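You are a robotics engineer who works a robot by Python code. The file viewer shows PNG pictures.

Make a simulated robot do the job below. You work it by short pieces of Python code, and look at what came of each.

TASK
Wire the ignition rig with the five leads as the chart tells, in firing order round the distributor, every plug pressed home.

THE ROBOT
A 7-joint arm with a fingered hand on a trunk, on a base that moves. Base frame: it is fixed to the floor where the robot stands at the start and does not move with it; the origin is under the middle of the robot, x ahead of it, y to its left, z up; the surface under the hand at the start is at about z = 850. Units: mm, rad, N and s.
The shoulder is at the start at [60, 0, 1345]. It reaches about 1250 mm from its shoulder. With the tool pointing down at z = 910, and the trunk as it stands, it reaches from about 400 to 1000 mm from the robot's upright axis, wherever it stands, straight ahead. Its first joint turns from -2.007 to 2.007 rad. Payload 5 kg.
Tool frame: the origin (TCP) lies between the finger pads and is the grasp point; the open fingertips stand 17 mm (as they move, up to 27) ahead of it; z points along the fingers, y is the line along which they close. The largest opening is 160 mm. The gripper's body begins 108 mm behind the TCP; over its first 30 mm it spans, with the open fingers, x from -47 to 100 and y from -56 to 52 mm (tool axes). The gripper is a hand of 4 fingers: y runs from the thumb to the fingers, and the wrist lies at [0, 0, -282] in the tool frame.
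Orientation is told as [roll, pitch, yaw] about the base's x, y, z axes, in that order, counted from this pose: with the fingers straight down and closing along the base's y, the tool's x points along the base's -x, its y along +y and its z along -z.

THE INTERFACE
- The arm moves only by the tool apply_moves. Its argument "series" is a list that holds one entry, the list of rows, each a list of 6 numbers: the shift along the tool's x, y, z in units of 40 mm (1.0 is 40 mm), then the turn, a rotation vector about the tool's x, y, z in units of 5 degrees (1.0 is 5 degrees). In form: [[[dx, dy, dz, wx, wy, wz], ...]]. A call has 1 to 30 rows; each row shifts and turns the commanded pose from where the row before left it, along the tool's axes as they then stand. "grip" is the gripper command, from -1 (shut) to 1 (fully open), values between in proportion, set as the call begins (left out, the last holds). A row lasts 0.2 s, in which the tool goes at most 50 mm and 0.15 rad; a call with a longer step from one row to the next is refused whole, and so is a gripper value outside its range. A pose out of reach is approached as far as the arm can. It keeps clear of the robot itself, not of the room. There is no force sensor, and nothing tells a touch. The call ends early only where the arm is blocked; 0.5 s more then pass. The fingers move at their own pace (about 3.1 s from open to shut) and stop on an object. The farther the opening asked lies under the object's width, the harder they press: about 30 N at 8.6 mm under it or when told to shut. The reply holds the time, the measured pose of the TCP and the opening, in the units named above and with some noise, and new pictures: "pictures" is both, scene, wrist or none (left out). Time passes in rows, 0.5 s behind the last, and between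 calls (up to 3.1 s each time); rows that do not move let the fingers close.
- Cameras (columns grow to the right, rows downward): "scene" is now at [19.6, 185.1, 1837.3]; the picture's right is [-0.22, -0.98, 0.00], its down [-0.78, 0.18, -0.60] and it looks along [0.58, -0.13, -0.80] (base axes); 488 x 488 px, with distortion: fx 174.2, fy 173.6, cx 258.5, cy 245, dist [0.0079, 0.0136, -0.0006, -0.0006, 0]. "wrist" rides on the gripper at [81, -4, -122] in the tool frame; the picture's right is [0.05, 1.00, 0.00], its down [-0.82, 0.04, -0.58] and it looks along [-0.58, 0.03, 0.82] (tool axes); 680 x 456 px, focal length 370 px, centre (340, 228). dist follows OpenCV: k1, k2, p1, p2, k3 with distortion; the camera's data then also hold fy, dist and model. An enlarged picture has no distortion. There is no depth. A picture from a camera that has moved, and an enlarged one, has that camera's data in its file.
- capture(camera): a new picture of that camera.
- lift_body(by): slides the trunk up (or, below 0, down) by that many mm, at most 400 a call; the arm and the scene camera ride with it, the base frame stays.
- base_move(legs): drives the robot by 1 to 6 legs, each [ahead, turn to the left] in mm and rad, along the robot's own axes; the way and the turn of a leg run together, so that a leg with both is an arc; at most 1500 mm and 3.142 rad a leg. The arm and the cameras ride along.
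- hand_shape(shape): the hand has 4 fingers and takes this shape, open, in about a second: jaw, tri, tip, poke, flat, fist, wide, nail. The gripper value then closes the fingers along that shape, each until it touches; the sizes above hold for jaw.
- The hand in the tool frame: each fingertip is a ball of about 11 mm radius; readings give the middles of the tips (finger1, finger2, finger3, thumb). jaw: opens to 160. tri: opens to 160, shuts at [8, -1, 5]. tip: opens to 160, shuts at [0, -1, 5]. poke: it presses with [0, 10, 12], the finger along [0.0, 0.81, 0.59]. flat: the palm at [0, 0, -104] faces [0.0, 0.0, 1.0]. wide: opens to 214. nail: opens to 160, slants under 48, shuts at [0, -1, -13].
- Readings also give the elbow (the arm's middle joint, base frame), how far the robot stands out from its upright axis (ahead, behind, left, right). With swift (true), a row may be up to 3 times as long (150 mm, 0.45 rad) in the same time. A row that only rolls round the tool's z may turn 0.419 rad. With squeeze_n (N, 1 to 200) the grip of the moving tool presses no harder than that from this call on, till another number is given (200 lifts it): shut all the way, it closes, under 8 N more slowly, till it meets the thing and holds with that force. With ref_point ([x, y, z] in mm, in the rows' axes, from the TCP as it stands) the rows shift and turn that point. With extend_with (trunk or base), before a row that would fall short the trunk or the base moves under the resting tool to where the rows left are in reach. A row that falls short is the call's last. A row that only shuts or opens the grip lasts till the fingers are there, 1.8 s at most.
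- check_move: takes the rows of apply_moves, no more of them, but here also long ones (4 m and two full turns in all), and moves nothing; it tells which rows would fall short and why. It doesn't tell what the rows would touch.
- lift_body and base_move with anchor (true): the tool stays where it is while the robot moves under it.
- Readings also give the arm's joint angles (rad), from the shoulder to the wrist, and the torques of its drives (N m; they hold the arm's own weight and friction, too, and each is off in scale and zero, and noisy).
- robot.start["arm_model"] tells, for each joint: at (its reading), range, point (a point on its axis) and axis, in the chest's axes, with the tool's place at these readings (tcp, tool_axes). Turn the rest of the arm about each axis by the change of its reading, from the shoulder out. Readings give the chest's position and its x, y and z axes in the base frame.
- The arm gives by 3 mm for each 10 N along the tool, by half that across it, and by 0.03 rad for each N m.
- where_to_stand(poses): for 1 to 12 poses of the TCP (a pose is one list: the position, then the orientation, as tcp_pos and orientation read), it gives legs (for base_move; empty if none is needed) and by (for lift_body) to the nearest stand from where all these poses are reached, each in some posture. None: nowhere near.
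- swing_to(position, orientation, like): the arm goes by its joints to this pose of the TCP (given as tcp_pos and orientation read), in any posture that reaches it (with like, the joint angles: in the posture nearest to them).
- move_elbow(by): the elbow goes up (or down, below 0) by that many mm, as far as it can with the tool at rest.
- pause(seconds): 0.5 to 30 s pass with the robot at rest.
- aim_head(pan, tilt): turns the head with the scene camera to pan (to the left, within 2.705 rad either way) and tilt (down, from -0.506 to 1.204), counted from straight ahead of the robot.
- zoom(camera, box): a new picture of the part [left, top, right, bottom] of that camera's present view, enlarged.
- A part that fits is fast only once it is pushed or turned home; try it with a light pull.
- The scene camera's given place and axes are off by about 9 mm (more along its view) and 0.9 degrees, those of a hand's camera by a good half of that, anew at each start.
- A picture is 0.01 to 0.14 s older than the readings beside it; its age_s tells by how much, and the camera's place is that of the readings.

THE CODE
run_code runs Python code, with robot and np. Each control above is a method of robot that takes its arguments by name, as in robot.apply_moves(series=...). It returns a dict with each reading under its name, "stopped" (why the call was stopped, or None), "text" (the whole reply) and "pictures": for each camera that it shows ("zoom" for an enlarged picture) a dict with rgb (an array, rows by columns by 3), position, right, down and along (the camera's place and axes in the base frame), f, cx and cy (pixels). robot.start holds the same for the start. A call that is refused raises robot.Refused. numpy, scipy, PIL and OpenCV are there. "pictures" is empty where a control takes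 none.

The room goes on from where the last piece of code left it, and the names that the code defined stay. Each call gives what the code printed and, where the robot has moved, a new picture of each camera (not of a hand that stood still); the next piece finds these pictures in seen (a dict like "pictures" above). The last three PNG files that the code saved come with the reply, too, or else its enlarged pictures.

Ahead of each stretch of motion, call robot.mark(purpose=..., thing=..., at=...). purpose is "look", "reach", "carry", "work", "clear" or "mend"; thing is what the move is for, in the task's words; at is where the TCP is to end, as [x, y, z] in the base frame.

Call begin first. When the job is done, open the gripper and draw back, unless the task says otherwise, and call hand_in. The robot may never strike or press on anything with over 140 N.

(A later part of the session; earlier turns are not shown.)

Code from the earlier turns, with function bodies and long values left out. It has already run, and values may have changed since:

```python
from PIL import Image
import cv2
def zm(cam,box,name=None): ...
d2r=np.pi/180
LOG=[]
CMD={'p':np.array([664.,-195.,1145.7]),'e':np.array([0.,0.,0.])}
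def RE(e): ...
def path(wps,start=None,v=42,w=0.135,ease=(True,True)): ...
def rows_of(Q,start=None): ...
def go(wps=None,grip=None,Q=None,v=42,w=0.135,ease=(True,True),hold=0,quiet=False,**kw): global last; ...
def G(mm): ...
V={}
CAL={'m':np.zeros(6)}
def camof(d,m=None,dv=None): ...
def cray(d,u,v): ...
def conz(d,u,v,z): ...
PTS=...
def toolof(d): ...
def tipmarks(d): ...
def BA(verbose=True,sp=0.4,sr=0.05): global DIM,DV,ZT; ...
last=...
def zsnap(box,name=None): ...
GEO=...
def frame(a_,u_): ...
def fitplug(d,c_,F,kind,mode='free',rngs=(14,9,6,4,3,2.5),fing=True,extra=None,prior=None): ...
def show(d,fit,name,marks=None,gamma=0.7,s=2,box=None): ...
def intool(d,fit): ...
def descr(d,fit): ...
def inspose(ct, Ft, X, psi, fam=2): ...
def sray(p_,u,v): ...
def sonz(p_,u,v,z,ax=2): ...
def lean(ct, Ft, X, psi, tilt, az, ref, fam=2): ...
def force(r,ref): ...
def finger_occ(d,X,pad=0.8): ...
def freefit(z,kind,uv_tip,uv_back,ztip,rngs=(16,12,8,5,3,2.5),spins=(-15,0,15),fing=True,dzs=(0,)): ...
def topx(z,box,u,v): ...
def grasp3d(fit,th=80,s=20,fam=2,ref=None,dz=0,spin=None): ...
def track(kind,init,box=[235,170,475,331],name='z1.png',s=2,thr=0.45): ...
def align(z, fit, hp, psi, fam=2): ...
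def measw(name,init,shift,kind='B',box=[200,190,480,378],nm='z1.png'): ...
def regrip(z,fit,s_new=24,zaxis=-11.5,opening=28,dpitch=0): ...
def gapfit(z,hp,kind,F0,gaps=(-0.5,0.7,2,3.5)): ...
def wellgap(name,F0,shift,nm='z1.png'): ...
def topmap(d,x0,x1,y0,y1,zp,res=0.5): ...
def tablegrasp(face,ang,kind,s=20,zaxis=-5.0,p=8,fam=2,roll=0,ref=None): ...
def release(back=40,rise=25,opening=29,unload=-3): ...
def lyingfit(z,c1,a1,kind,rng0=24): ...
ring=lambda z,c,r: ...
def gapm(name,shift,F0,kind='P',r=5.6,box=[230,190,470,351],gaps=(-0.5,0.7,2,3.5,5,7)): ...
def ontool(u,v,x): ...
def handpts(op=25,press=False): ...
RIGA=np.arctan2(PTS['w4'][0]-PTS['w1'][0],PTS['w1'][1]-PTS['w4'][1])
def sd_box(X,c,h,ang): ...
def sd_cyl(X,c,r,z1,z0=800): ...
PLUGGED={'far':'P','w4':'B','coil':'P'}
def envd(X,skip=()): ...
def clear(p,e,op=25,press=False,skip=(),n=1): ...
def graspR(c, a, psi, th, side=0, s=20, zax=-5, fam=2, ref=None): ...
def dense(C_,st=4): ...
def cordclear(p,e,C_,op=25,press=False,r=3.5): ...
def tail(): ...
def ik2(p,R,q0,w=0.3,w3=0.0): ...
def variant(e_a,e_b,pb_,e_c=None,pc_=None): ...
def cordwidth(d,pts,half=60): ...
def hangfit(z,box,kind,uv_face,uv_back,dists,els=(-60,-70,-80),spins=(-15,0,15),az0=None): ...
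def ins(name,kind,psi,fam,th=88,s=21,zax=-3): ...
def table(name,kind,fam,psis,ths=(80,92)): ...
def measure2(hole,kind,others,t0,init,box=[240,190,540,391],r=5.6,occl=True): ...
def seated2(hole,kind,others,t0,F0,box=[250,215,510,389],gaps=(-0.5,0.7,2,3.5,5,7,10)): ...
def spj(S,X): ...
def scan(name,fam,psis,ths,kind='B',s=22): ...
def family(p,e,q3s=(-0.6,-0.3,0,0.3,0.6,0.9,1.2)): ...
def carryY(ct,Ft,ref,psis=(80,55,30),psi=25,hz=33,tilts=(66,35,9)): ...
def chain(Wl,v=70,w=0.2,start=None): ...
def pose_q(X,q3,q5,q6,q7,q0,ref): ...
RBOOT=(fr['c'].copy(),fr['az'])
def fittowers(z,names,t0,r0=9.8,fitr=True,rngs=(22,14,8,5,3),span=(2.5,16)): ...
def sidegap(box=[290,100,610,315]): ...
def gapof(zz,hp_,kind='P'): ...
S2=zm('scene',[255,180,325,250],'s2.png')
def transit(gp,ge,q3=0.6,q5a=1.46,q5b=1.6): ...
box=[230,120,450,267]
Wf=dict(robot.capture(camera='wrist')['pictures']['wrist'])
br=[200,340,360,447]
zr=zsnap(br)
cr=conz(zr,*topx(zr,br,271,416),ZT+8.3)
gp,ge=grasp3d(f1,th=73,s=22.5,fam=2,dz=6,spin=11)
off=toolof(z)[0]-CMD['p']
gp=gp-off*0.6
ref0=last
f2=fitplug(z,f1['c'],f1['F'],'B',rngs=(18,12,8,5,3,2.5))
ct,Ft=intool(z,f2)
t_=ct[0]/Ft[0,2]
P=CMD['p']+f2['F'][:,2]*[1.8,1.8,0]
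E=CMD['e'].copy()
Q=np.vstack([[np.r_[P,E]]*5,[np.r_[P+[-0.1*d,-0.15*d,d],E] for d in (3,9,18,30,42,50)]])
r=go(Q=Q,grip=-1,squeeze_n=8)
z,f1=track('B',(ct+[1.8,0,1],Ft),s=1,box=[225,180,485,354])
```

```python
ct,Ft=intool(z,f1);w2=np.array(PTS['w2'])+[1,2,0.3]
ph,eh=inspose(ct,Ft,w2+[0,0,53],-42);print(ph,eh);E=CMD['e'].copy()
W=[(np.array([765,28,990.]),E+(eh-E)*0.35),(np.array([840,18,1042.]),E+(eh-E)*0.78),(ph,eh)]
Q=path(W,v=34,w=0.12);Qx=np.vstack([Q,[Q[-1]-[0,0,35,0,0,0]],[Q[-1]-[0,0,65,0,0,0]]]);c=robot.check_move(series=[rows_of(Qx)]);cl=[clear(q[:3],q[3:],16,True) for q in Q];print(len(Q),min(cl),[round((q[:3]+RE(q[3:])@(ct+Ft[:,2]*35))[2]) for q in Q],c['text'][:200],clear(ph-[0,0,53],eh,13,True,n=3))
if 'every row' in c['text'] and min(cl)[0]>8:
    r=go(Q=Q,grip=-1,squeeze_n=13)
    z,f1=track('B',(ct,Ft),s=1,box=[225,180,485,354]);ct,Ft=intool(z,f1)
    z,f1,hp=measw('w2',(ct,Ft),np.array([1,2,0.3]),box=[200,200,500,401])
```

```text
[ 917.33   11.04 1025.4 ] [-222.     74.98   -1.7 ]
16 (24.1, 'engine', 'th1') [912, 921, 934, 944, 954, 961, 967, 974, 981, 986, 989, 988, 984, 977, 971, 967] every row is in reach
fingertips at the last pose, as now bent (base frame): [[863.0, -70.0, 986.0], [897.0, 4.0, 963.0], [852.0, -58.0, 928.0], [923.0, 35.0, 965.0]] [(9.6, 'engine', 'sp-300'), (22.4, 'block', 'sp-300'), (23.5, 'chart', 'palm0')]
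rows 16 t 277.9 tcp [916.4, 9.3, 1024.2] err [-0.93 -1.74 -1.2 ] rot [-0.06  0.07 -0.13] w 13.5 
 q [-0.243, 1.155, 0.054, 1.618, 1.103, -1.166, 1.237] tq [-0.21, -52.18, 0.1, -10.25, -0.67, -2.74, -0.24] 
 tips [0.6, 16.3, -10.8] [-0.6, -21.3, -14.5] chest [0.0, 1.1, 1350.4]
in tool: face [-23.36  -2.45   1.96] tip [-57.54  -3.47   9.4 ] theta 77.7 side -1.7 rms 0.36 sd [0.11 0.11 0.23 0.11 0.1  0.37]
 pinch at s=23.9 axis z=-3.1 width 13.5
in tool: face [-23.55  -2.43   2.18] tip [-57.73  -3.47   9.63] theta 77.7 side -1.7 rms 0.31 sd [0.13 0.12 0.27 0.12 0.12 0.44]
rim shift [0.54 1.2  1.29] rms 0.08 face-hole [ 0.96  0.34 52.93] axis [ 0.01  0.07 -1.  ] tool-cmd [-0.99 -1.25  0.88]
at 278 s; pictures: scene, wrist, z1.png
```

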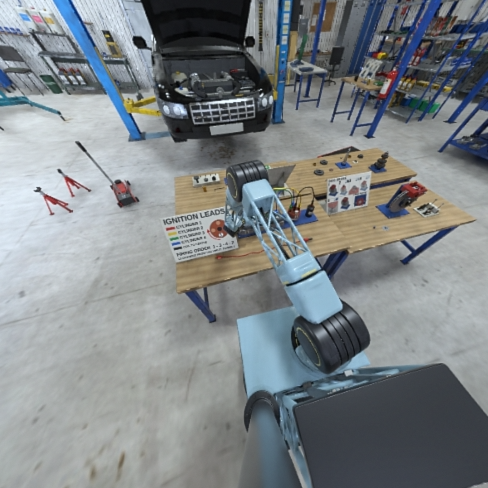

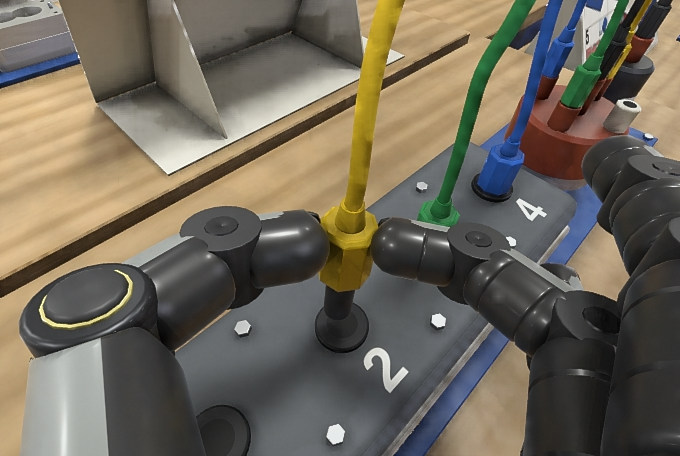

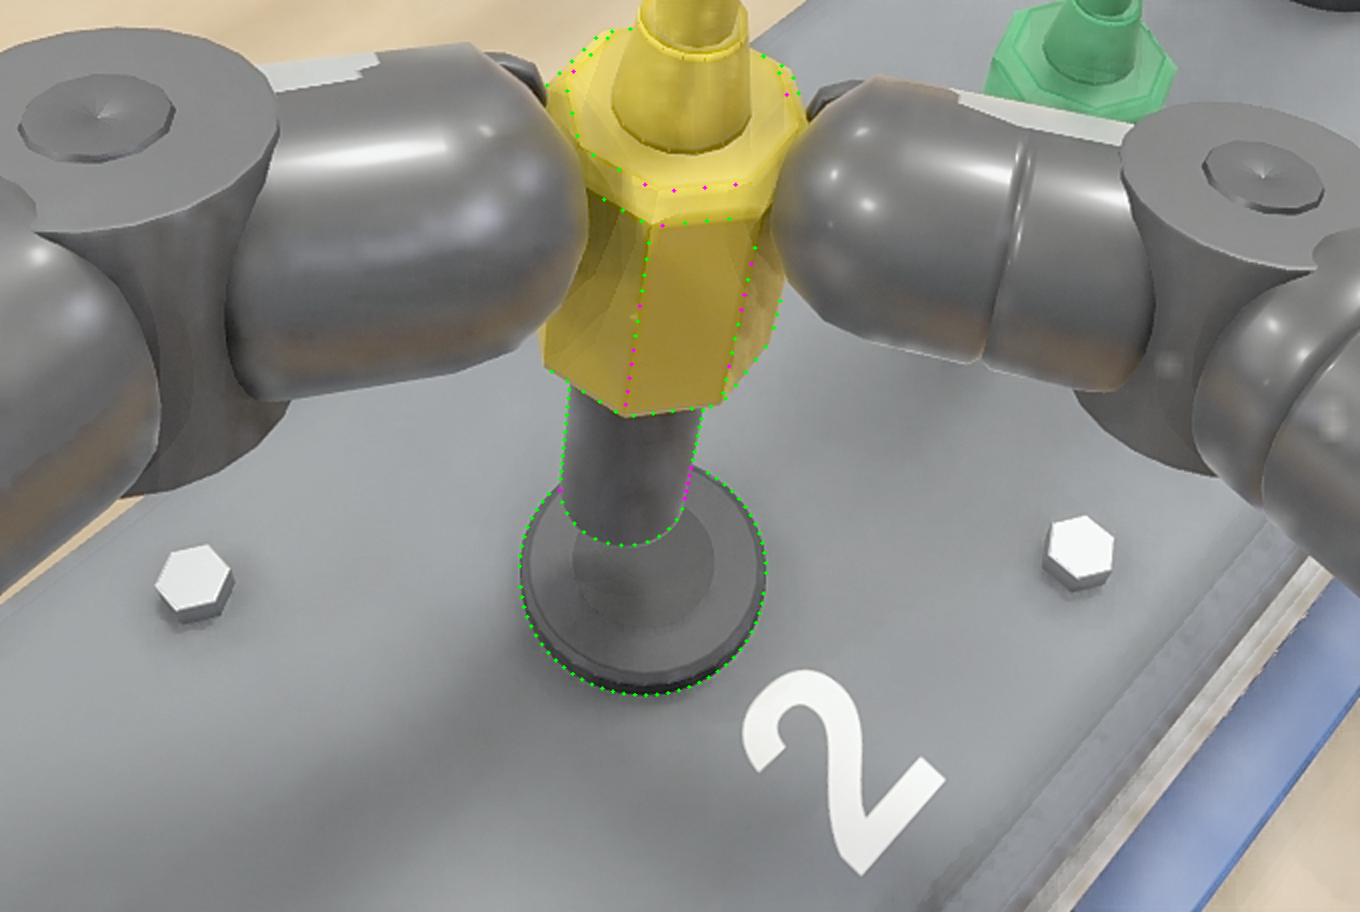

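```python
Ps,Es=align(z,f1,hp,-42);print(Ps,Es,clear(Ps,Es,13,True,n=3),clear(Ps,Es,30,False,n=3));ct,Ft=intool(z,f1);shiftW=hp-PTS['w2']
r=go([(Ps+[0,0,47],Es),(Ps+[0,0,38.5],Es)],v=10,ease=(False,True));ref0=r
z,f1,hp=measw('w2',(ct,Ft),shiftW,box=[220,200,480,374]);print('tip-hole',f1['tip']-hp)
```

```text
[916.5   12.45 972.77] [-221.92   77.64    1.69] [(10.6, 'engine', 'sp-300'), (18.2, 'chart', 'palm0'), (28.2, 'block', 'sp-300')] [(16.4, 'engine', 'th0'), (18.2, 'chart', 'palm0'), (46.4, 'block', 'palm0')]
rows 3 t 278.8 tcp [917.5, 12.1, 1011.8] err [ 1.   -0.35  0.53] rot [ 0.21 -0.07 -0.18] w 13.5 
 q [-0.265, 1.206, 0.035, 1.58, 1.112, -1.21, 1.203] tq [-0.65, -53.11, -0.4, -9.74, -0.56, -2.75, -0.24] 
 tips [0.6, 16.3, -10.8] [-0.6, -21.3, -14.5] chest [0.4, 1.4, 1350.4]
in tool: face [-23.86  -2.41   2.33] tip [-58.15  -3.45   9.26] theta 78.6 side -1.7 rms 0.36 sd [0.13 0.14 0.27 0.11 0.11 0.35]
rim shift [ 2.3   2.45 -0.71] rms 0.10 face-hole [ 1.68 -0.11 38.9 ] axis [-0.01  0.01 -1.  ] tool-cmd [ 2.38 -0.12 -0.4 ]
tip-hole [1.33 0.38 3.91]
at 279 s; pictures: scene, wrist, z1.png
```

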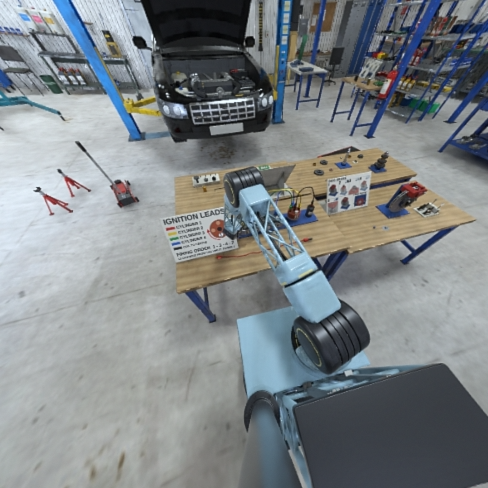

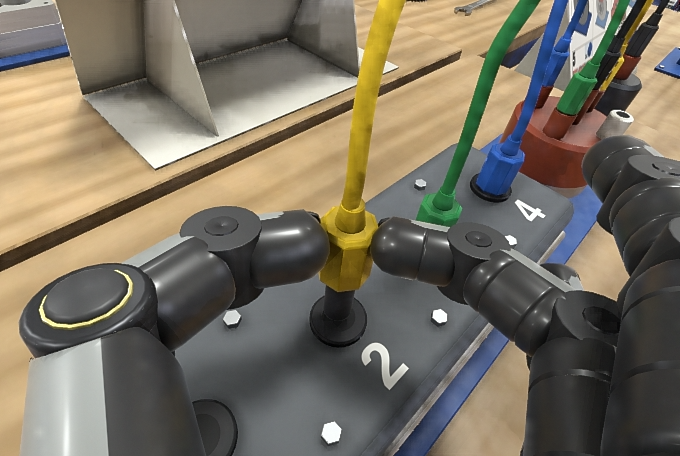

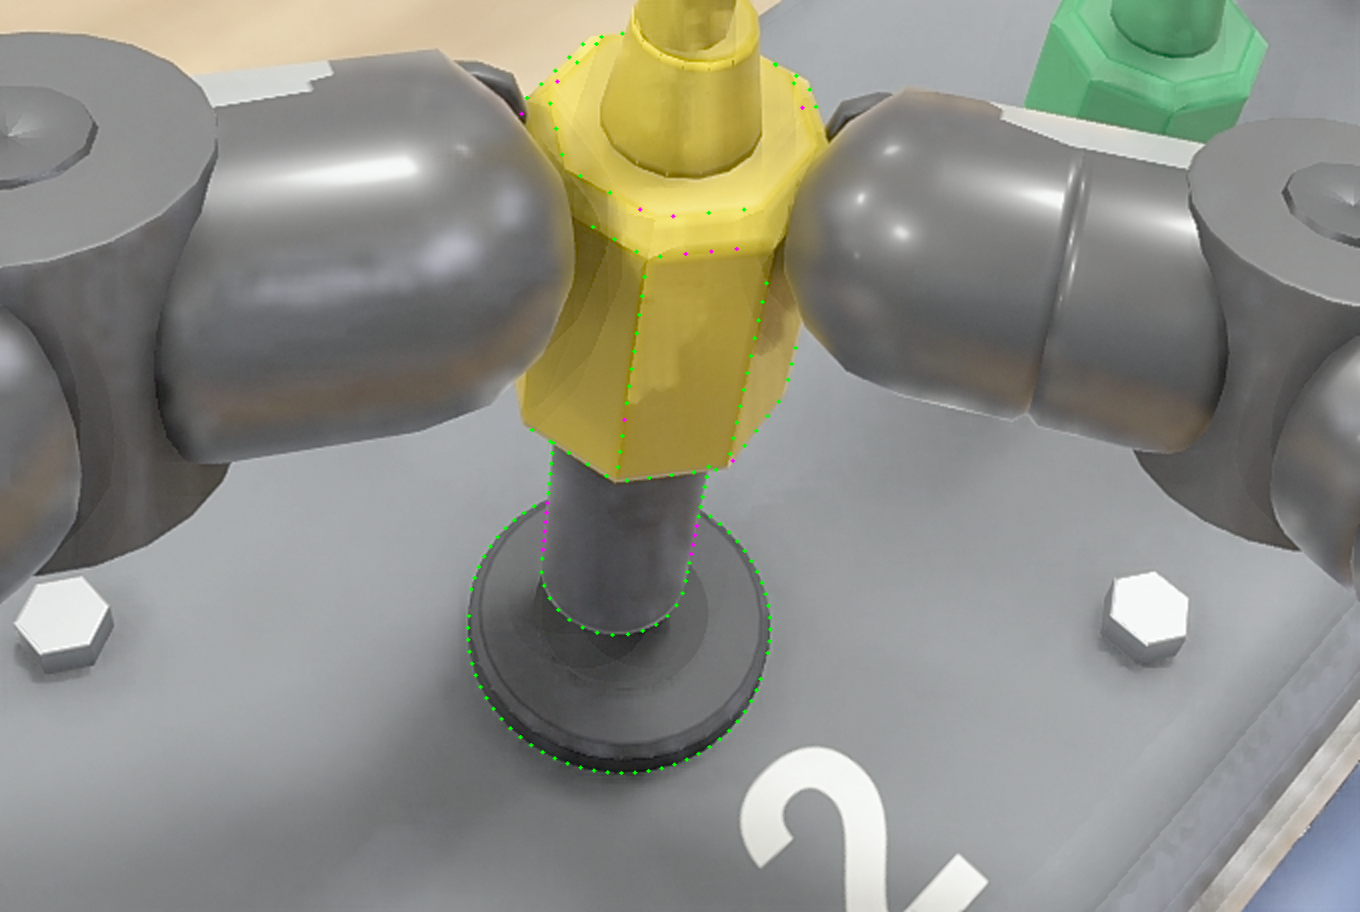

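```python
robot.mark(purpose='work',thing='yellow lead boot into well 2',at=[916,12,973])
ct,Ft=intool(z,f1);shiftW=hp-PTS['w2']
P=CMD['p']+[-1.3,-0.3,0];E=CMD['e'].copy();zt=RE(E)[:,2]
r=go(Q=np.array([np.r_[P+[0,0,-d],E] for d in (1.5,5,10,16,23,30,36,40,42)]),grip=-1,squeeze_n=23)
print('F',force(r,ref0))
z,f1,hp=wellgap('w2',f1['F'],shiftW)
```

```text
rows 9 t 281.0 tcp [916.3, 13.5, 974.5] err [1.1  1.35 5.23] rot [ 0.   -0.41 -0.12] w 11.3 
 q [-0.269, 1.276, 0.035, 1.534, 1.101, -1.223, 1.227] tq [1.1, -43.53, 0.52, -6.85, -0.08, 0.76, -0.28] 
 tips [-0.7, 17.2, -9.8] [0.8, -19.6, -13.8] chest [0.3, 1.1, 1350.9]
F [-4.83  2.   13.79]
in tool: face [-21.13  -1.08   3.25] tip [-55.27  -1.55  10.94] theta 77.3 side -0.8 rms 0.75 sd [0.21 0.09 0.28 0.46 0.43 0.53]
GAP face-hole [-0.56  0.01  4.84] axis [ 0.   -0.01 -1.  ] tool-cmd [-0.59  1.14  5.53]
at 281 s; pictures: scene, wrist, z1.png
```

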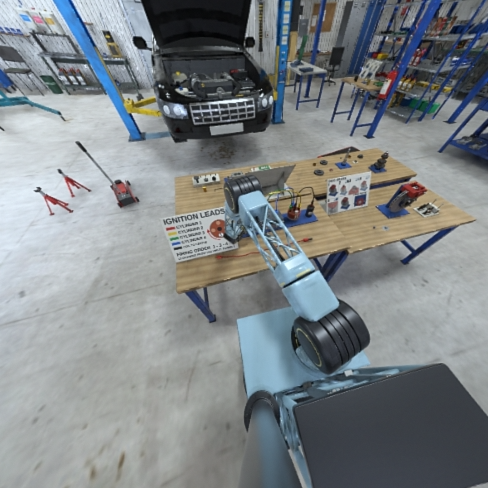

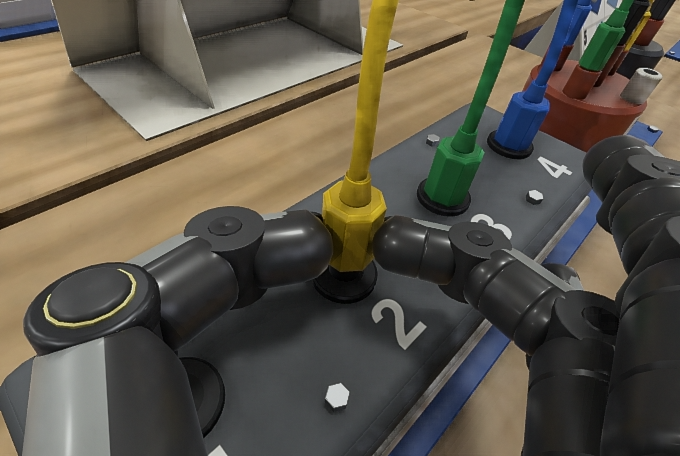

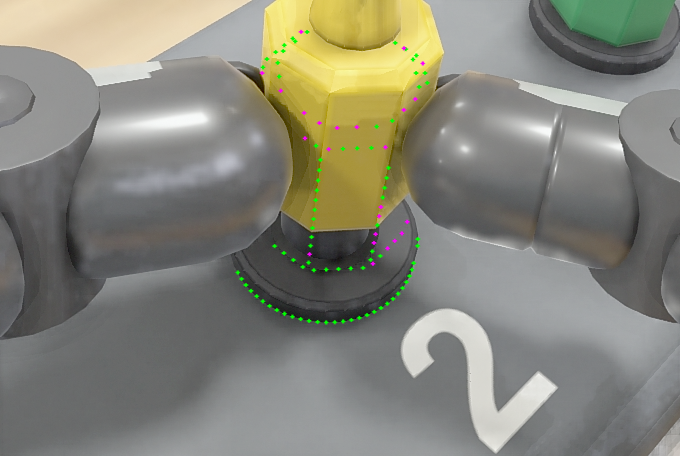

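```python
z=zsnap([230,160,470,321]);f1=gapfit(z,hp,'B',f1['F'],gaps=(10,12,14,16));descr(z,f1);print('gap',f1['c']-hp,f1['F'][:,2]);show(z,f1,'z1.png',s=1)
E=CMD['e'].copy();Pn=PTS['w2']+shiftW+[0,0,23]-RE(E)@np.array([0,-2.3,-10.5]);print(Pn,clear(Pn,E,18,True,n=3),clear(Pn+[0,0,13],E,29,False,n=3))
```

```text
in tool: face [-12.15  -1.3    1.59] tip [-46.45  -2.24   8.45] theta 78.7 side -1.5 rms 0.22 sd [0.08 0.1  0.16 0.23 0.2  0.28]
gap [-0.07  0.17 13.96] [-0.01  0.01 -1.  ]
[922.33   7.07 968.93] [(5.0, 'engine', 'sp-300'), (18.1, 'chart', 'palm1'), (22.5, 'block', 'sp-300')] [(22.9, 'chart', 'palm0'), (23.3, 'engine', 'palm0'), (43.3, 'plug_w3', 'f20')]
at 281 s; pictures: z1.png
```

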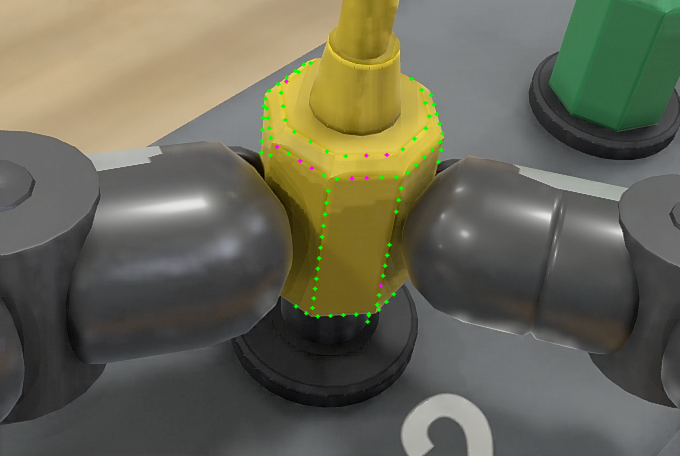

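```python
Pn=regrip(z,f1,s_new=23,zaxis=-11,opening=28)
ref1=last
P=CMD['p'].copy();E=CMD['e'].copy()
r=go(Q=np.array([np.r_[P+[0,0,d],E] for d in (0,0,0,-3,-8,-14,-19,-23,-25,-25)]),grip=-1,squeeze_n=200)
print('F',force(r,ref1))
z,f1,hp=wellgap('w2',f1['F'],shiftW)
z2=zsnap([290,265,403,341]);show(z2,None,'z2.png',gamma=0.45,s=1)
```

```text
rows 5 t 282.4 tcp [921.7, 3.0, 984.7] err [-0.04 -1.37  1.72] rot [ 0.23 -0.01 -0.12] w 29.9 
 q [-0.255, 1.257, 0.031, 1.539, 1.096, -1.208, 1.216] tq [-0.75, -52.0, 0.19, -10.14, -0.49, -2.41, -0.31] 
 tips [-0.2, 25.5, -11.6] [0.3, -28.0, -14.2] chest [0.3, -0.4, 1350.0]
rows 10 t 284.9 tcp [922.4, 4.2, 969.4] err [ 0.66 -0.17 11.42] rot [ 0.37 -0.25 -0.38] w 17.0 
 q [-0.255, 1.29, 0.033, 1.506, 1.096, -1.211, 1.22] tq [1.52, -31.97, 3.29, -0.24, 0.89, 4.83, -0.35] 
 tips [0.2, 16.7, -12.2] [0.5, -21.9, -15.0] chest [-1.8, 0.3, 1351.3]
F [-3.33  2.19 27.78]
in tool: face [-22.04  -2.83  -9.03] tip [-56.23  -3.86  -1.62] theta 77.8 side -1.7 rms 0.24 sd [0.08 0.09 0.21 0.26 0.18 0.3 ]
GAP face-hole [-0.36  0.3   0.07] axis [ 0.    0.01 -1.  ] tool-cmd [ 1.19 -0.75 11.67]
at 285 s; pictures: scene, wrist, z1.png, z2.png
```

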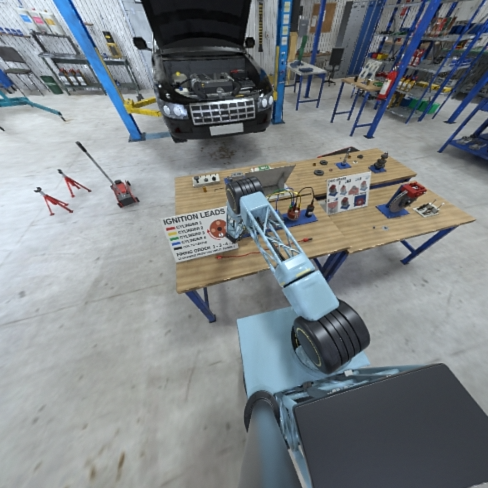

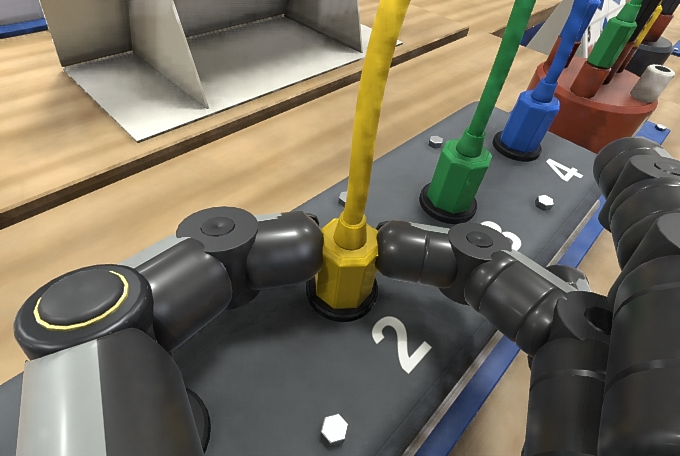

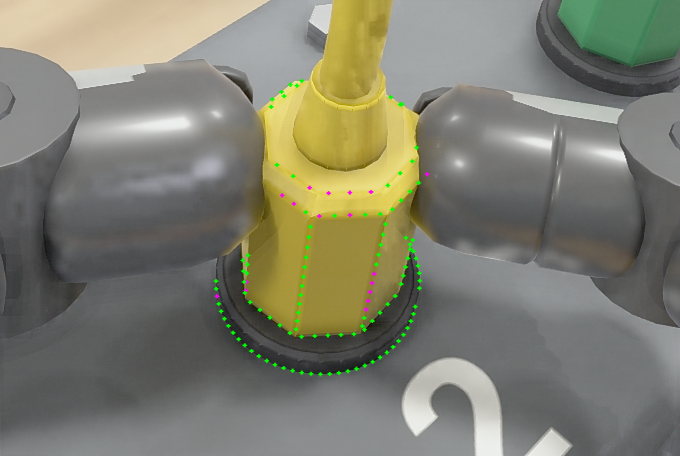

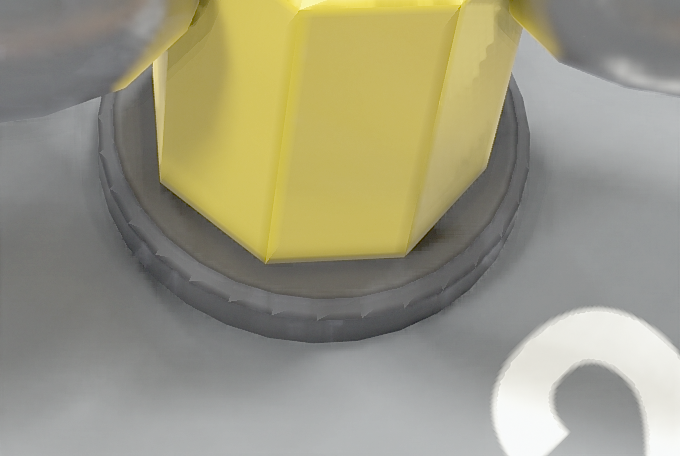

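```python
P=CMD['p'].copy();E=CMD['e'].copy()
r=go(Q=np.array([np.r_[P+[0,0,d],E] for d in (-1.8,-2,-2,5,10.5,13)]))
print('F',force(r,ref1));PLUGGED['w2']='B'
z,f1,hp=wellgap('w2',f1['F'],shiftW)
z2=zsnap([290,265,403,341]);show(z2,None,'z2.png',gamma=0.45,s=1)
z3=zsnap([410,100,580,214]);show(z3,None,'z3.png',gamma=0.45,s=2)
print(last['fingertips'])
```

```text
rows 6 t 286.4 tcp [921.9, 4.5, 969.8] err [ 0.16  0.13 -1.18] rot [ 0.25 -0.02 -0.46] w 16.5 
 q [-0.255, 1.283, 0.035, 1.517, 1.096, -1.21, 1.216] tq [1.04, -54.9, -1.96, -10.38, -0.48, -3.84, -0.26] 
 tips [0.2, 16.7, -12.2] [0.5, -21.9, -15.0] chest [0.3, 0.3, 1349.9]
F [ 1.49  1.96 -4.43]
in tool: face [-22.72  -2.99  -8.68] tip [-56.86  -4.09  -1.03] theta 77.4 side -1.8 rms 0.15 sd [0.08 0.09 0.2  0.21 0.16 0.32]
GAP face-hole [-0.29  0.22 -0.02] axis [ 0.01  0.   -1.  ] tool-cmd [ 0.59 -0.11 -0.13]
[[30.5, 97.9, 3.3], [0.2, 16.7, -12.2], [-29.6, 97.3, 3.2], [0.5, -21.9, -15.0]]
at 286 s; pictures: scene, wrist, z1.png, z2.png, z3.png
```

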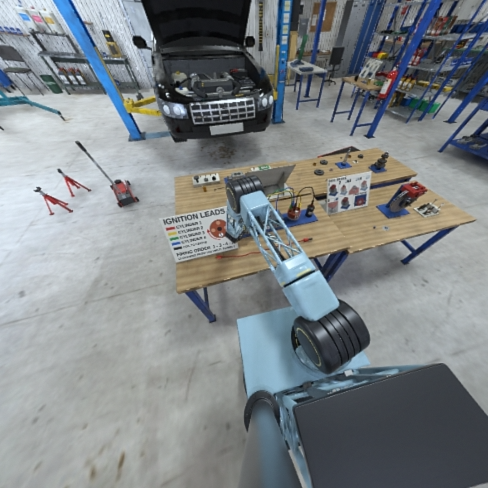

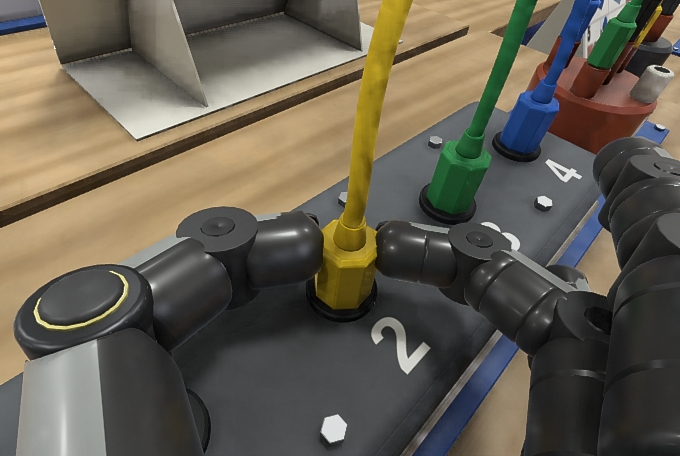

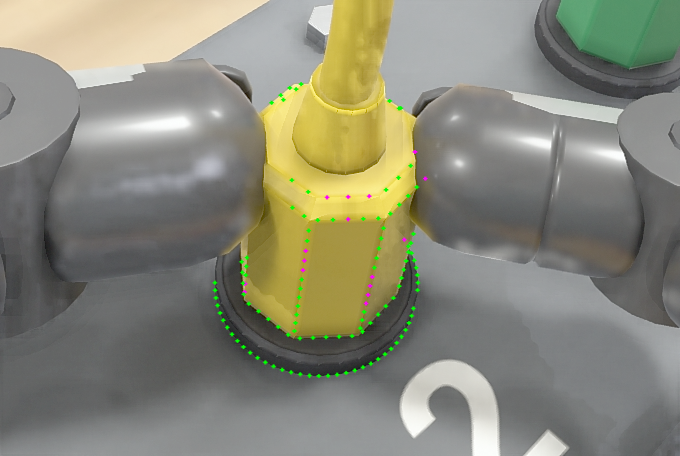

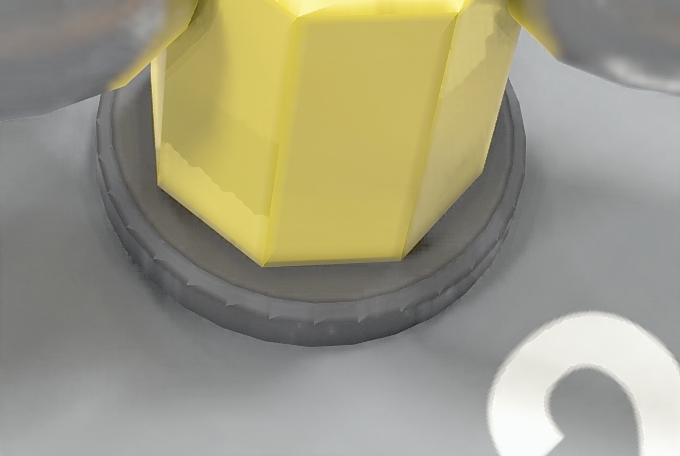

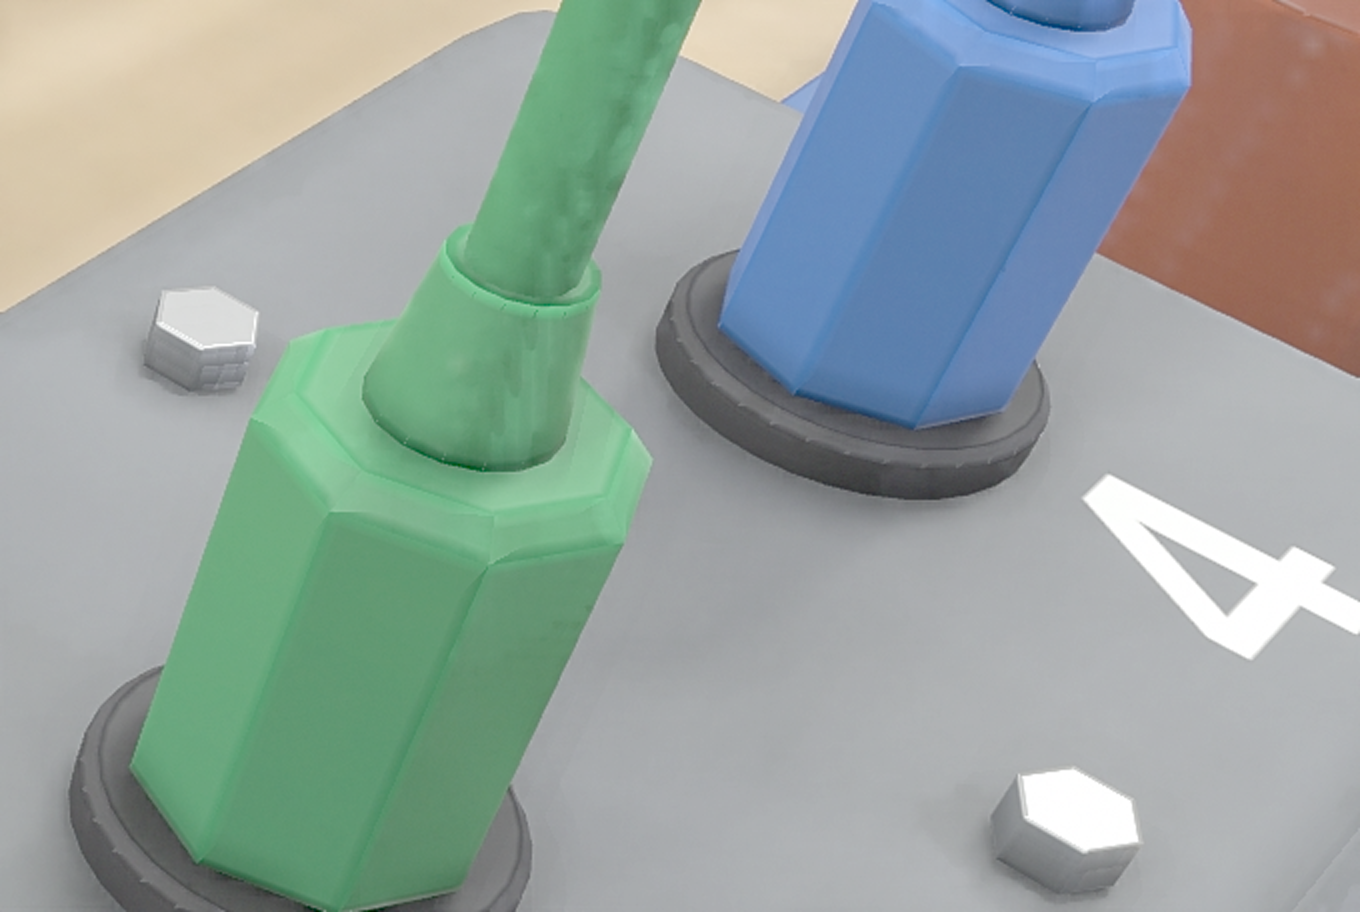

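```python
Wf=V['yb_full']
# chart edge from two views
Sc=zm('scene',[155,190,265,300])
def plane_of(r1,r2): n=np.cross(r1[1],r2[1]);n/=np.linalg.norm(n);return n,r1[0]
n1,o1=plane_of(sray(Sc,737/2,514/2),sray(Sc,655/2,132/2))
zr=V['yb_red'];n2,o2=plane_of(cray(zr,250,0),cray(zr,0,328))
for zz in (852,950,1000,1050,1104):
    X=np.linalg.solve(np.array([n1,n2,[0,0,1]]),[n1@o1,n2@o2,zz]);print(np.round(X,1))
print('top corner',[np.round(sonz(Sc,655/2,132/2,zz)) for zz in (1100,1110,1120)])
# overlay of the hand model on the stored side view
p_=np.array([935,-329.5,988.5]);e_=np.array([-333.98,-83.54,-0.68]);Pp,Rr,Nn=handpts(4,True);X=p_+Pp@RE(e_).T
a=cv2.resize(S2['rgb'],None,fx=2.5,fy=2.5,interpolation=cv2.INTER_CUBIC);uv=spj(S2,X)*2.5;o=camof(S2,CAL['s'])[0]
for (u,v),r_,x,n in zip(uv,Rr,X,Nn):
    if n.startswith(('palm0','knuck','cam')) or (n in('th2','th1','sp-302','sp-300')): cv2.circle(a,(int(u),int(v)),int(r_*S2['f']*2.5/((x-o)@camof(S2,CAL['s'])[1][:,2])),(0,255,255),1,cv2.LINE_AA)
Image.fromarray(a[200:900,500:]).save('s.png')
```

```text
[743.5 172.5 852. ]
[800.6 175.6 950. ]
[ 829.7  177.2 1000. ]
[ 858.8  178.9 1050. ]
[ 890.3  180.6 1104. ]
top corner [array([ 923.,  181., 1100.]), array([ 911.,  181., 1110.]), array([ 899.,  181., 1120.])]
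at 286 s; pictures: s.png
```

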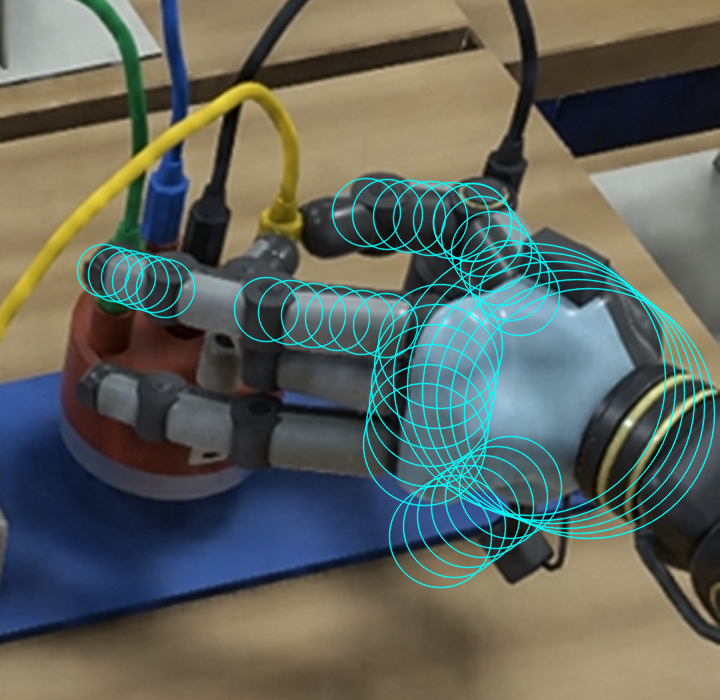

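```python
_envd=envd
def envd(X,skip=()):
    D=_envd(X,skip)
    a0=np.array([742.5,172.5,850.]);u_=np.array([154.5,8.5,266.]);L_=np.linalg.norm(u_);u_/=L_;v_=np.array([-0.057,1,0]);v_-=u_*(u_@v_);v_/=np.linalg.norm(v_);n_=np.cross(u_,v_);n_*=np.sign(n_[0])
    q=np.abs((X-a0-u_*L_/2-v_*212-n_*2)@np.c_[u_,v_,n_])-[L_/2,212,2];D['chart']=np.minimum(np.linalg.norm(np.maximum(q,0),axis=1)+np.minimum(q.max(1),0),sd_box(X,np.array([815,390,850.]),np.array([82,212,4.]),RIGA))
    return D
def pose_w(name,psi,th,s,zax,gap=0,side=0,fam=2):
    sg=-1 if fam==2 else 1;a_=np.array([sg*np.sin(th*d2r)*np.cos(side*d2r),np.sin(side*d2r),np.cos(th*d2r)*np.cos(side*d2r)]);F_=frame(a_,np.array([0,0,-1.]));c_=np.array([0,-2.5,zax])+a_*s
    return inspose(c_,F_,np.array(PTS[name])+[1,2,gap],psi,fam)
def worst(p_,e_,name,op=(16,28)):
    f=lambda L:[x for x in L if not(x[1] in (name,'plug_'+name) and x[2] in('th0','f20'))][0]
    c1=f(clear(p_,e_,op[0],True,n=5));c2=f(clear(p_,e_,op[1],False,n=5));c=min(c1,c2);return c[0],'%.0f %s/%s%s'%(c[0],c[1][-6:],c[2][:-1],'(o)' if c2<c1 else '')
for label,s,zax,gap,op in (('deep s23',23,-10,0,(16,28)),('shoulder',35,-8,0,(4,16)),('stage1 gap20',22,-5,20,(13,28))):
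    print(label)
    for th in ((35,45,55,65) if gap==0 else (60,70,80)):
        print('  th',th,' | '.join('%d: %s'%(psi,worst(*pose_w('w1',psi,th,s,zax,gap),'w1',op)[1]) for psi in (-35,-30,-25,-20,-15,-10)))
```

```text
deep s23
  th 35 -35: -6 chart/palm | -30: 0 chart/palm | -25: 3 engine/sp-30 | -20: -5 engine/sp-30 | -15: -12 engine/sp-30 | -10: -13 engine/sp-30
  th 45 -35: -12 chart/palm | -30: -4 chart/palm | -25: -2 engine/sp-30 | -20: -9 engine/sp-30 | -15: -15 engine/sp-30 | -10: -15 engine/sp-30
  th 55 -35: -17 chart/palm | -30: -8 chart/palm | -25: -7 engine/sp-30 | -20: -15 engine/sp-30 | -15: -17 engine/sp-30 | -10: -17 engine/sp-30
  th 65 -35: -22 chart/palm | -30: -13 chart/palm | -25: -12 engine/sp-30 | -20: -17 engine/sp-30 | -15: -17 engine/sp-30 | -10: -17 engine/sp-30
shoulder
  th 35 -35: -2 chart/palm | -30: 4 chart/palm | -25: 8 engine/sp-30 | -20: 3 engine/sp-30 | -15: -2 lug_w2/sp30 | -10: -9 lug_w2/sp30
  th 45 -35: -6 chart/palm | -30: 1 chart/palm | -25: 3 engine/sp-30 | -20: -1 engine/sp-30 | -15: -2 engine/sp-30 | -10: -5 lug_w2/sp30
  th 55 -35: -11 chart/palm | -30: -4 chart/th | -25: -2 engine/sp-30 | -20: -4 engine/sp-30 | -15: -4 engine/sp-30 | -10: -4 engine/sp-30
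  th 65 -35: -16 chart/palm | -30: -7 chart/palm | -25: -4 engine/sp-30 | -20: -4 engine/sp-30 | -15: -4 engine/sp-30 | -10: -4 engine/sp-30
stage1 gap20
  th 60 -35: -10 chart/th | -30: -8 chart/th | -25: -5 chart/th(o) | -20: -1 chart/th(o) | -15: 1 chart/th(o) | -10: -0 lug_w2/sp30
  th 70 -35: -13 chart/palm | -30: -12 chart/th | -25: -7 chart/th | -20: -4 chart/th(o) | -15: -0 chart/th(o) | -10: 2 lug_w2/sp30
  th 80 -35: -21 chart/palm | -30: -13 chart/palm | -25: -9 chart/th | -20: -4 chart/th(o) | -15: 0 chart/th(o) | -10: 1 lug_w2/sp-30
at 286 s; pictures: none, as the robot has not moved
```

```python
def clear2(p,e,op,press,name):
    Pp,Rr,Nn=handpts(op,press);keep=np.array([not n.startswith('palm2') for n in Nn]);Pp,Rr=Pp[keep],Rr[keep].copy();Nn=[n for n,k in zip(Nn,keep) if k]
    for i,n in enumerate(Nn):
        if n.startswith('cam'): Pp[i]=[84,-4+(Pp[i][1]+2.5)*0.35,-130];Rr[i]=17
    X=p+Pp@RE(e).T;D=envd(X,(name,));soft=[]
    for n,k in PLUGGED.items():
        if n==name: continue
        soft.append((round(float((sd_cyl(X,PTS[n],3.5,PTS[n][2]+110)-Rr).min())),n));D['plug_'+n]=np.minimum(sd_cyl(X,PTS[n],GEO[k]['Rc'],PTS[n][2]+28),sd_cyl(X,PTS[n],5.5,PTS[n][2]+40))
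    res=[]
    for k,d in D.items(): i=np.argmin(d-Rr);res.append((round(float((d-Rr)[i]),1),k,Nn[i]))
    res.sort();return res[0],min(soft)
def s2(p_,e_,op,press,name='w1'):
    c,sf=clear2(p_,e_,op,press,name);return '%.0f %s/%s c%d'%(c[0],c[1][-5:],c[2][:-1],sf[0])
print('stage 1, gap 24')
for th in (65,72,80,88):
    print(' th',th,' | '.join('%d: %s ; %s'%(psi,s2(*pose_w('w1',psi,th,22,-4,24),13,True),s2(*pose_w('w1',psi,th,22,-4,24),28,False)) for psi in (-15,-10,-5,0)))
print('shoulder press, spare out / spare in')
for th in (10,20,30,40,50,60):
    print(' th',th,' | '.join('%d: %s ; %s'%(psi,s2(*pose_w('w1',psi,th,36,-10),10,False),s2(*pose_w('w1',psi,th,36,-10),6,True).split()[0]) for psi in (-45,-35,-25,-18,-10)))
print('deep grip s24')
for th in (15,25,35,45):
    print(' th',th,' | '.join('%d: %s ; %s'%(psi,s2(*pose_w('w1',psi,th,23,-12),28,False),s2(*pose_w('w1',psi,th,23,-12),17,True)) for psi in (-45,-35,-30,-25)))
```

```text
stage 1, gap 24
 th 65 -15: 0 chart/th c7 ; -1 chart/th c32 | -10: 3 chart/th c2 ; 1 chart/th c28 | -5: 1 ug_w2/sp-30 c-2 ; 3 chart/th c24 | 0: -4 ug_w2/sp-30 c-5 ; 5 chart/th c19
 th 72 -15: -0 chart/th c8 ; -2 chart/th c33 | -10: 3 chart/th c4 ; 1 chart/th c29 | -5: -1 ug_w2/sp-30 c0 ; 4 chart/th c25 | 0: -5 ug_w2/sp-30 c-3 ; 5 chart/th c21
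 th 80 -15: -0 chart/th c10 ; -1 chart/th c33 | -10: 1 ug_w2/sp-30 c5 ; 2 chart/th c29 | -5: -3 ug_w2/sp-30 c1 ; 5 chart/th c25 | 0: -7 ug_w2/sp-30 c-2 ; 6 chart/th c21
 th 88 -15: 1 chart/th c12 ; 0 chart/th c34 | -10: -1 ug_w2/sp-30 c7 ; 3 chart/th c29 | -5: -5 ug_w2/sp-30 c3 ; 6 chart/th c25 | 0: -8 ug_w2/sp-30 c0 ; 8 chart/th c22
shoulder press, spare out / spare in
 th 10 -45: 16 chart/palm c29 ; 16 | -35: 19 chart/palm c17 ; 15 | -25: 23 chart/palm c4 ; 3 | -18: 21 ug_w3/sp30 c-6 ; -2 | -10: 16 ug_w3/sp30 c-13 ; -1
 th 20 -45: 2 chart/palm c42 ; 2 | -35: 9 chart/palm c29 ; 9 | -25: 16 chart/palm c15 ; 5 | -18: 21 chart/palm c5 ; 1 | -10: 19 ug_w3/sp30 c-6 ; 2
 th 30 -45: -10 chart/palm c50 ; -10 | -35: 1 chart/palm c39 ; 1 | -25: 12 chart/palm c25 ; 8 | -18: 17 chart/th c15 ; 3 | -10: 18 chart/th c3 ; 2
 th 40 -45: -18 chart/palm c51 ; -18 | -35: -5 chart/palm c44 ; -5 | -25: 8 chart/th c32 ; 4 | -18: 11 chart/th c22 ; -1 | -10: 13 chart/th c12 ; -1
 th 50 -45: -24 chart/palm c52 ; -24 | -35: -9 chart/palm c44 ; -9 | -25: 3 chart/th c37 ; -1 | -18: 7 chart/th c29 ; -3 | -10: 9 ngine/sp-30 c18 ; -3
 th 60 -45: -29 chart/palm c52 ; -29 | -35: -14 chart/palm c45 ; -14 | -25: -2 chart/th c38 ; -4 | -18: 4 chart/th c33 ; -4 | -10: 5 ngine/sp-30 c24 ; -4
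deep grip s24
 th 15 -45: 8 chart/palm c35 ; 8 chart/palm c31 | -35: 13 chart/palm c23 ; 8 ngine/sp30 c17 | -30: 15 chart/palm c16 ; 6 ug_w2/sp30 c10 | -25: 16 ngine/th c9 ; -0 ug_w2/sp30 c3
 th 25 -45: -6 chart/palm c47 ; -6 chart/palm c36 | -35: 2 chart/palm c34 ; 2 chart/palm c22 | -30: 6 chart/palm c27 ; 6 chart/palm c14 | -25: 11 chart/palm c19 ; 1 ug_w2/sp30 c7
 th 35 -45: -18 chart/palm c50 ; -18 chart/palm c37 | -35: -6 chart/palm c41 ; -6 chart/palm c23 | -30: 0 chart/palm c35 ; 0 chart/palm c16 | -25: 6 chart/palm c28 ; 2 ngine/sp-30 c10
 th 45 -45: -27 chart/palm c51 ; -27 chart/palm c38 | -35: -12 chart/palm c42 ; -12 chart/palm c24 | -30: -5 chart/palm c38 ; -5 chart/palm c18 | -25: 3 chart/palm c33 ; -3 ngine/sp-30 c11
at 286 s; pictures: none, as the robot has not moved
```

```python
print(type(LOG),len(LOG))
for k,d in V.items():
    if isinstance(d,dict) and 'tips' in d: t=d['tips'];print(k,np.round(t[0]),np.round(t[1]),np.round(t[3]))
print(robot.start['text'][:1500])
```

```text
<class 'list'> 0
start [ 30. 123. -14.] [ 0. 90.  6.] [ -0. -93.   4.]
mid1 [ 29. 121. -11.] [-0. 29.  6.] [ -0. -43.   5.]
blue_h [ 30. 123. -16.] [-0. 27.  7.] [  0. -29.   4.]
blue_g [ 30. 123. -16.] [-0. 27.  7.] [ -0. -28.   3.]
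blue_c [ 30. 120. -10.] [ 0. 13.  6.] [  0. -19.   4.]
blue_l [ 30. 124. -15.] [0. 8. 7.] [  0. -12.   5.]
blue_n [ 30. 124. -16.] [ -1.  25. -12.] [ -0. -28. -13.]
blue_g2 [ 30. 124. -16.] [ -1.  25. -12.] [  0. -28. -14.]
blue_c2 [ 30. 121. -13.] [  0.  14. -12.] [ -0. -21. -13.]
blue_l2 [30. 96.  4.] [  0.  14. -12.] [ -0. -21. -13.]
blue_l3 [29. 95.  4.] [  0.  14. -12.] [ -0. -19. -14.]
top1 [30. 94.  5.] [  0.  14. -12.] [ -0. -19. -14.]
top2 [30. 94.  5.] [  0.  11. -12.] [ -1. -20. -13.]
far_h [30. 94.  5.] [ -1.  12. -12.] [ -1. -19. -14.]
far_h2 [30. 94.  5.] [ -1.  12. -12.] [ -1. -19. -14.]
bb_h [ 30. 123. -13.] [ -0.  28. -12.] [  0. -31. -14.]
bb_x [ 30. 121. -11.] [  0.   6. -10.] [ -0. -13. -12.]
w4_h [30. 96.  5.] [ -1.  16. -12.] [  0. -22. -14.]
blk_free [ 30. 125. -15.] [  1.  28. -12.] [ -0. -30. -15.]
blk_free2 [30. 97.  3.] [-0.  7. -9.] [ -1. -10. -13.]
blk_free3 [30. 95.  4.] [-0.  7. -9.] [ -1. -10. -13.]
yb_full [ 30. 124. -15.] [ -0.  24. -12.] [  0. -26. -14.]
yb_red [ 30. 124. -15.] [ -0.  24. -12.] [  0. -26. -14.]
clock: 0.0
tcp_pos: [664.3, -193.1, 1145.8]
orientation: [0.002, 0.0, 0.0]
grip_width: 159.9
shape: jaw
fingertips: [[29.9, 90.1, 7.8], [0.0, 90.2, 6.4], [-30.1, 90.0, 7.4], [-0.1, -91.8, 4.1]]
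joint angles: [0.578, 0.579, 0.342, 1.869, -0.276, 0.738, -1.653]
joint torques: [-0.23, -39.46, 2.85, -13.6, -0.08, -0.08, -0.18]
elbow: [329.0, -157.9, 1742.3]
trunk travel left (down, up): [-700.0, 290.0]
robot x, y, heading: [-0.9, 3.5, -0.002]
stands out: [722.0, 310.0, 350.0, 350.0]
chest position: [-0.5, -0.6, 1344.5]
chest axes: [[1.0, 0.0, -0.0001], [0.0, 1.0, 0.0], [0.0001, 0.0, 1.0]]
head pan, tilt: [-0.222, 0.932]
at 286 s; pictures: none, as the robot has not moved
```

```python
P=CMD['p'].copy();E=CMD['e'].copy();zt=RE(E)[:,2];st={'p':P+[0,0,-1.0],'e':E};chest=np.array(last['chest position'])
gp,ge=tablegrasp(RBOOT[0][:2]+[-1,1.5],-89.5,'B',s=21,zaxis=-3.5,p=17,fam=2,roll=16,ref=-90);print(gp,ge,clear(gp,ge,29,n=3))
th=73;a_=np.array([-np.sin(th*d2r),0,np.cos(th*d2r)]);Fb=frame(a_,np.array([0,0,-1.]));cb=np.array([0,-2,-4])+a_*21
w1=np.array(PTS['w1'])+[1,2,0.3]
def carryR(ct,Ft,ref):
    W=[]
    for X,ps,tilt,az in [((704,-335,1120),88,100,90),((690,-345,1340),75,95,75),((660,-320,1420),35,82,10),((715,-235,1410),2,62,-65),((800,-70,1290),-8,35,-105),((862,62,1090),-8,10,-108),(w1+[0,0,54],-8,0,-108)]:
        p_,e_=lean(ct,Ft,np.array(X,float),ps,tilt,az,ref);ref=e_;W.append((p_,e_))
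    return W
WR=carryR(cb,Fb,ge);print([(np.round(p),np.round(e)) for p,e in WR])
Wt=[(P-zt*14+[0,0,3],E),(P-zt*68+[0,0,14],E+[3,-3,0]),(np.array([780,-80,1020.]),np.array([-175,50,5.])),(np.array([718,-250,975.]),np.array([-112,2,12.])),(gp+[0,0,50],ge)]
Q=np.vstack([[np.r_[st['p'],E]]*2,path(Wt,start=st,v=45,w=0.135)])
print(len(Q),[clear(q[:3],q[3:],30,skip=('w2',))[0] for q in Q],robot.check_move(series=[rows_of(Q)])['text'].split('\n')[0][:150])
print(chain(Wt+[(gp,ge)]+WR+[(WR[-1][0]-[0,0,40],WR[-1][1])],v=110,w=0.3))
```

```text
[ 705.97 -306.77  858.62] [-89.5 -17.   16. ] [(0.7, 'bench', 'th0'), (39.5, 'plate', 'sp300'), (46.7, 'dist', 'sp300')]
[(array([ 706., -316., 1113.]), array([-90., -27.,   2.])), (array([ 697., -327., 1334.]), array([-105.,  -22.,    0.])), (array([ 680., -317., 1418.]), array([-166.,   -8.,  -25.])), (array([ 726., -251., 1416.]), array([-197.,   37.,  -54.])), (array([ 801.,  -83., 1305.]), array([-186.,   78.,  -35.])), (array([ 864.,   56., 1109.]), array([-188.,   75.,  -10.])), (array([ 914.,   93., 1023.]), array([-188.,   73.,    0.]))]
25 [13.6, 13.6, 16.2, 14.6, 25.1, 44.5, 71.8, 84.4, 96.4, 107.7, 118.5, 119.2, 108.3, 98.7, 90.6, 83.8, 78.7, 75.4, 72.3, 65.5, 59.4, 52.3, 48.6, 45.9, 46.8] every row is in reach
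(29, 'every row is in reach')
at 286 s; pictures: scene, wrist
```

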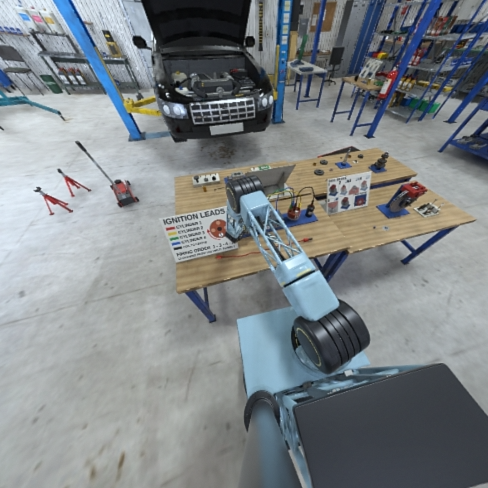

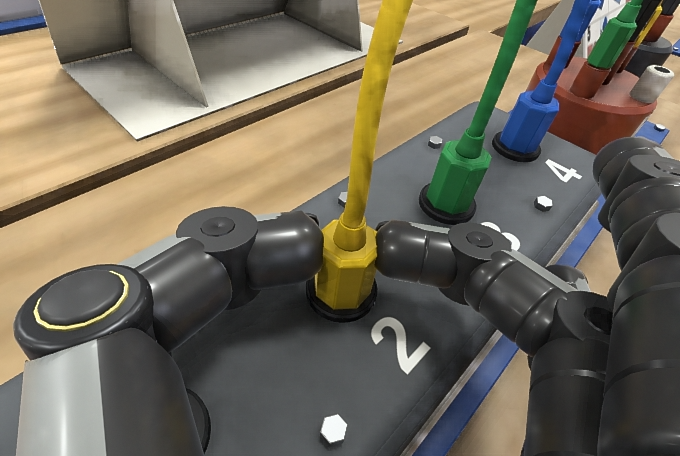

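```python
import inspect
robot.mark(purpose='reach',thing='red lead, boot end',at=[float(x) for x in gp])
r=go(Q=Q,grip=G(29))
z=zsnap([200,140,520,355]);print(RBOOT)
a_=np.array([np.cos(-89.8*d2r),np.sin(-89.8*d2r),0])
f1=lyingfit(z,np.array([704,-328,ZT+DIM['B'][0]/2]),a_,'B');show(z,f1,'z1.png',marks=tipmarks(z),s=1)
zs=zm('scene',[150,90,370,310],'s1.png')
```

```text
rows 25 t 292.3 tcp [705.9, -309.4, 908.6] err [-0.07 -2.63 -0.02] rot [-0.13 -0.08 -0.02] w 29.3 
 q [0.815, 1.08, 0.552, 1.868, -1.876, 0.585, 1.201] tq [-0.14, -46.68, 7.23, -8.08, -0.32, 0.4, -0.26] 
 tips [0.1, 25.3, -11.7] [-0.3, -26.7, -13.8] chest [0.6, -0.4, 1349.7]
(array([ 704.01, -328.28,  861.89]), np.float64(-89.84906625391565))
face [ 700.48 -327.33  860.61] az -90.1 el 0.1 rms 0.31 sd [0.09 0.44 0.37 0.22 0.68 0.1 ] tool-cmd [-0.5  -2.48  0.32]
at 292 s; pictures: scene, wrist, z1.png, s1.png
```

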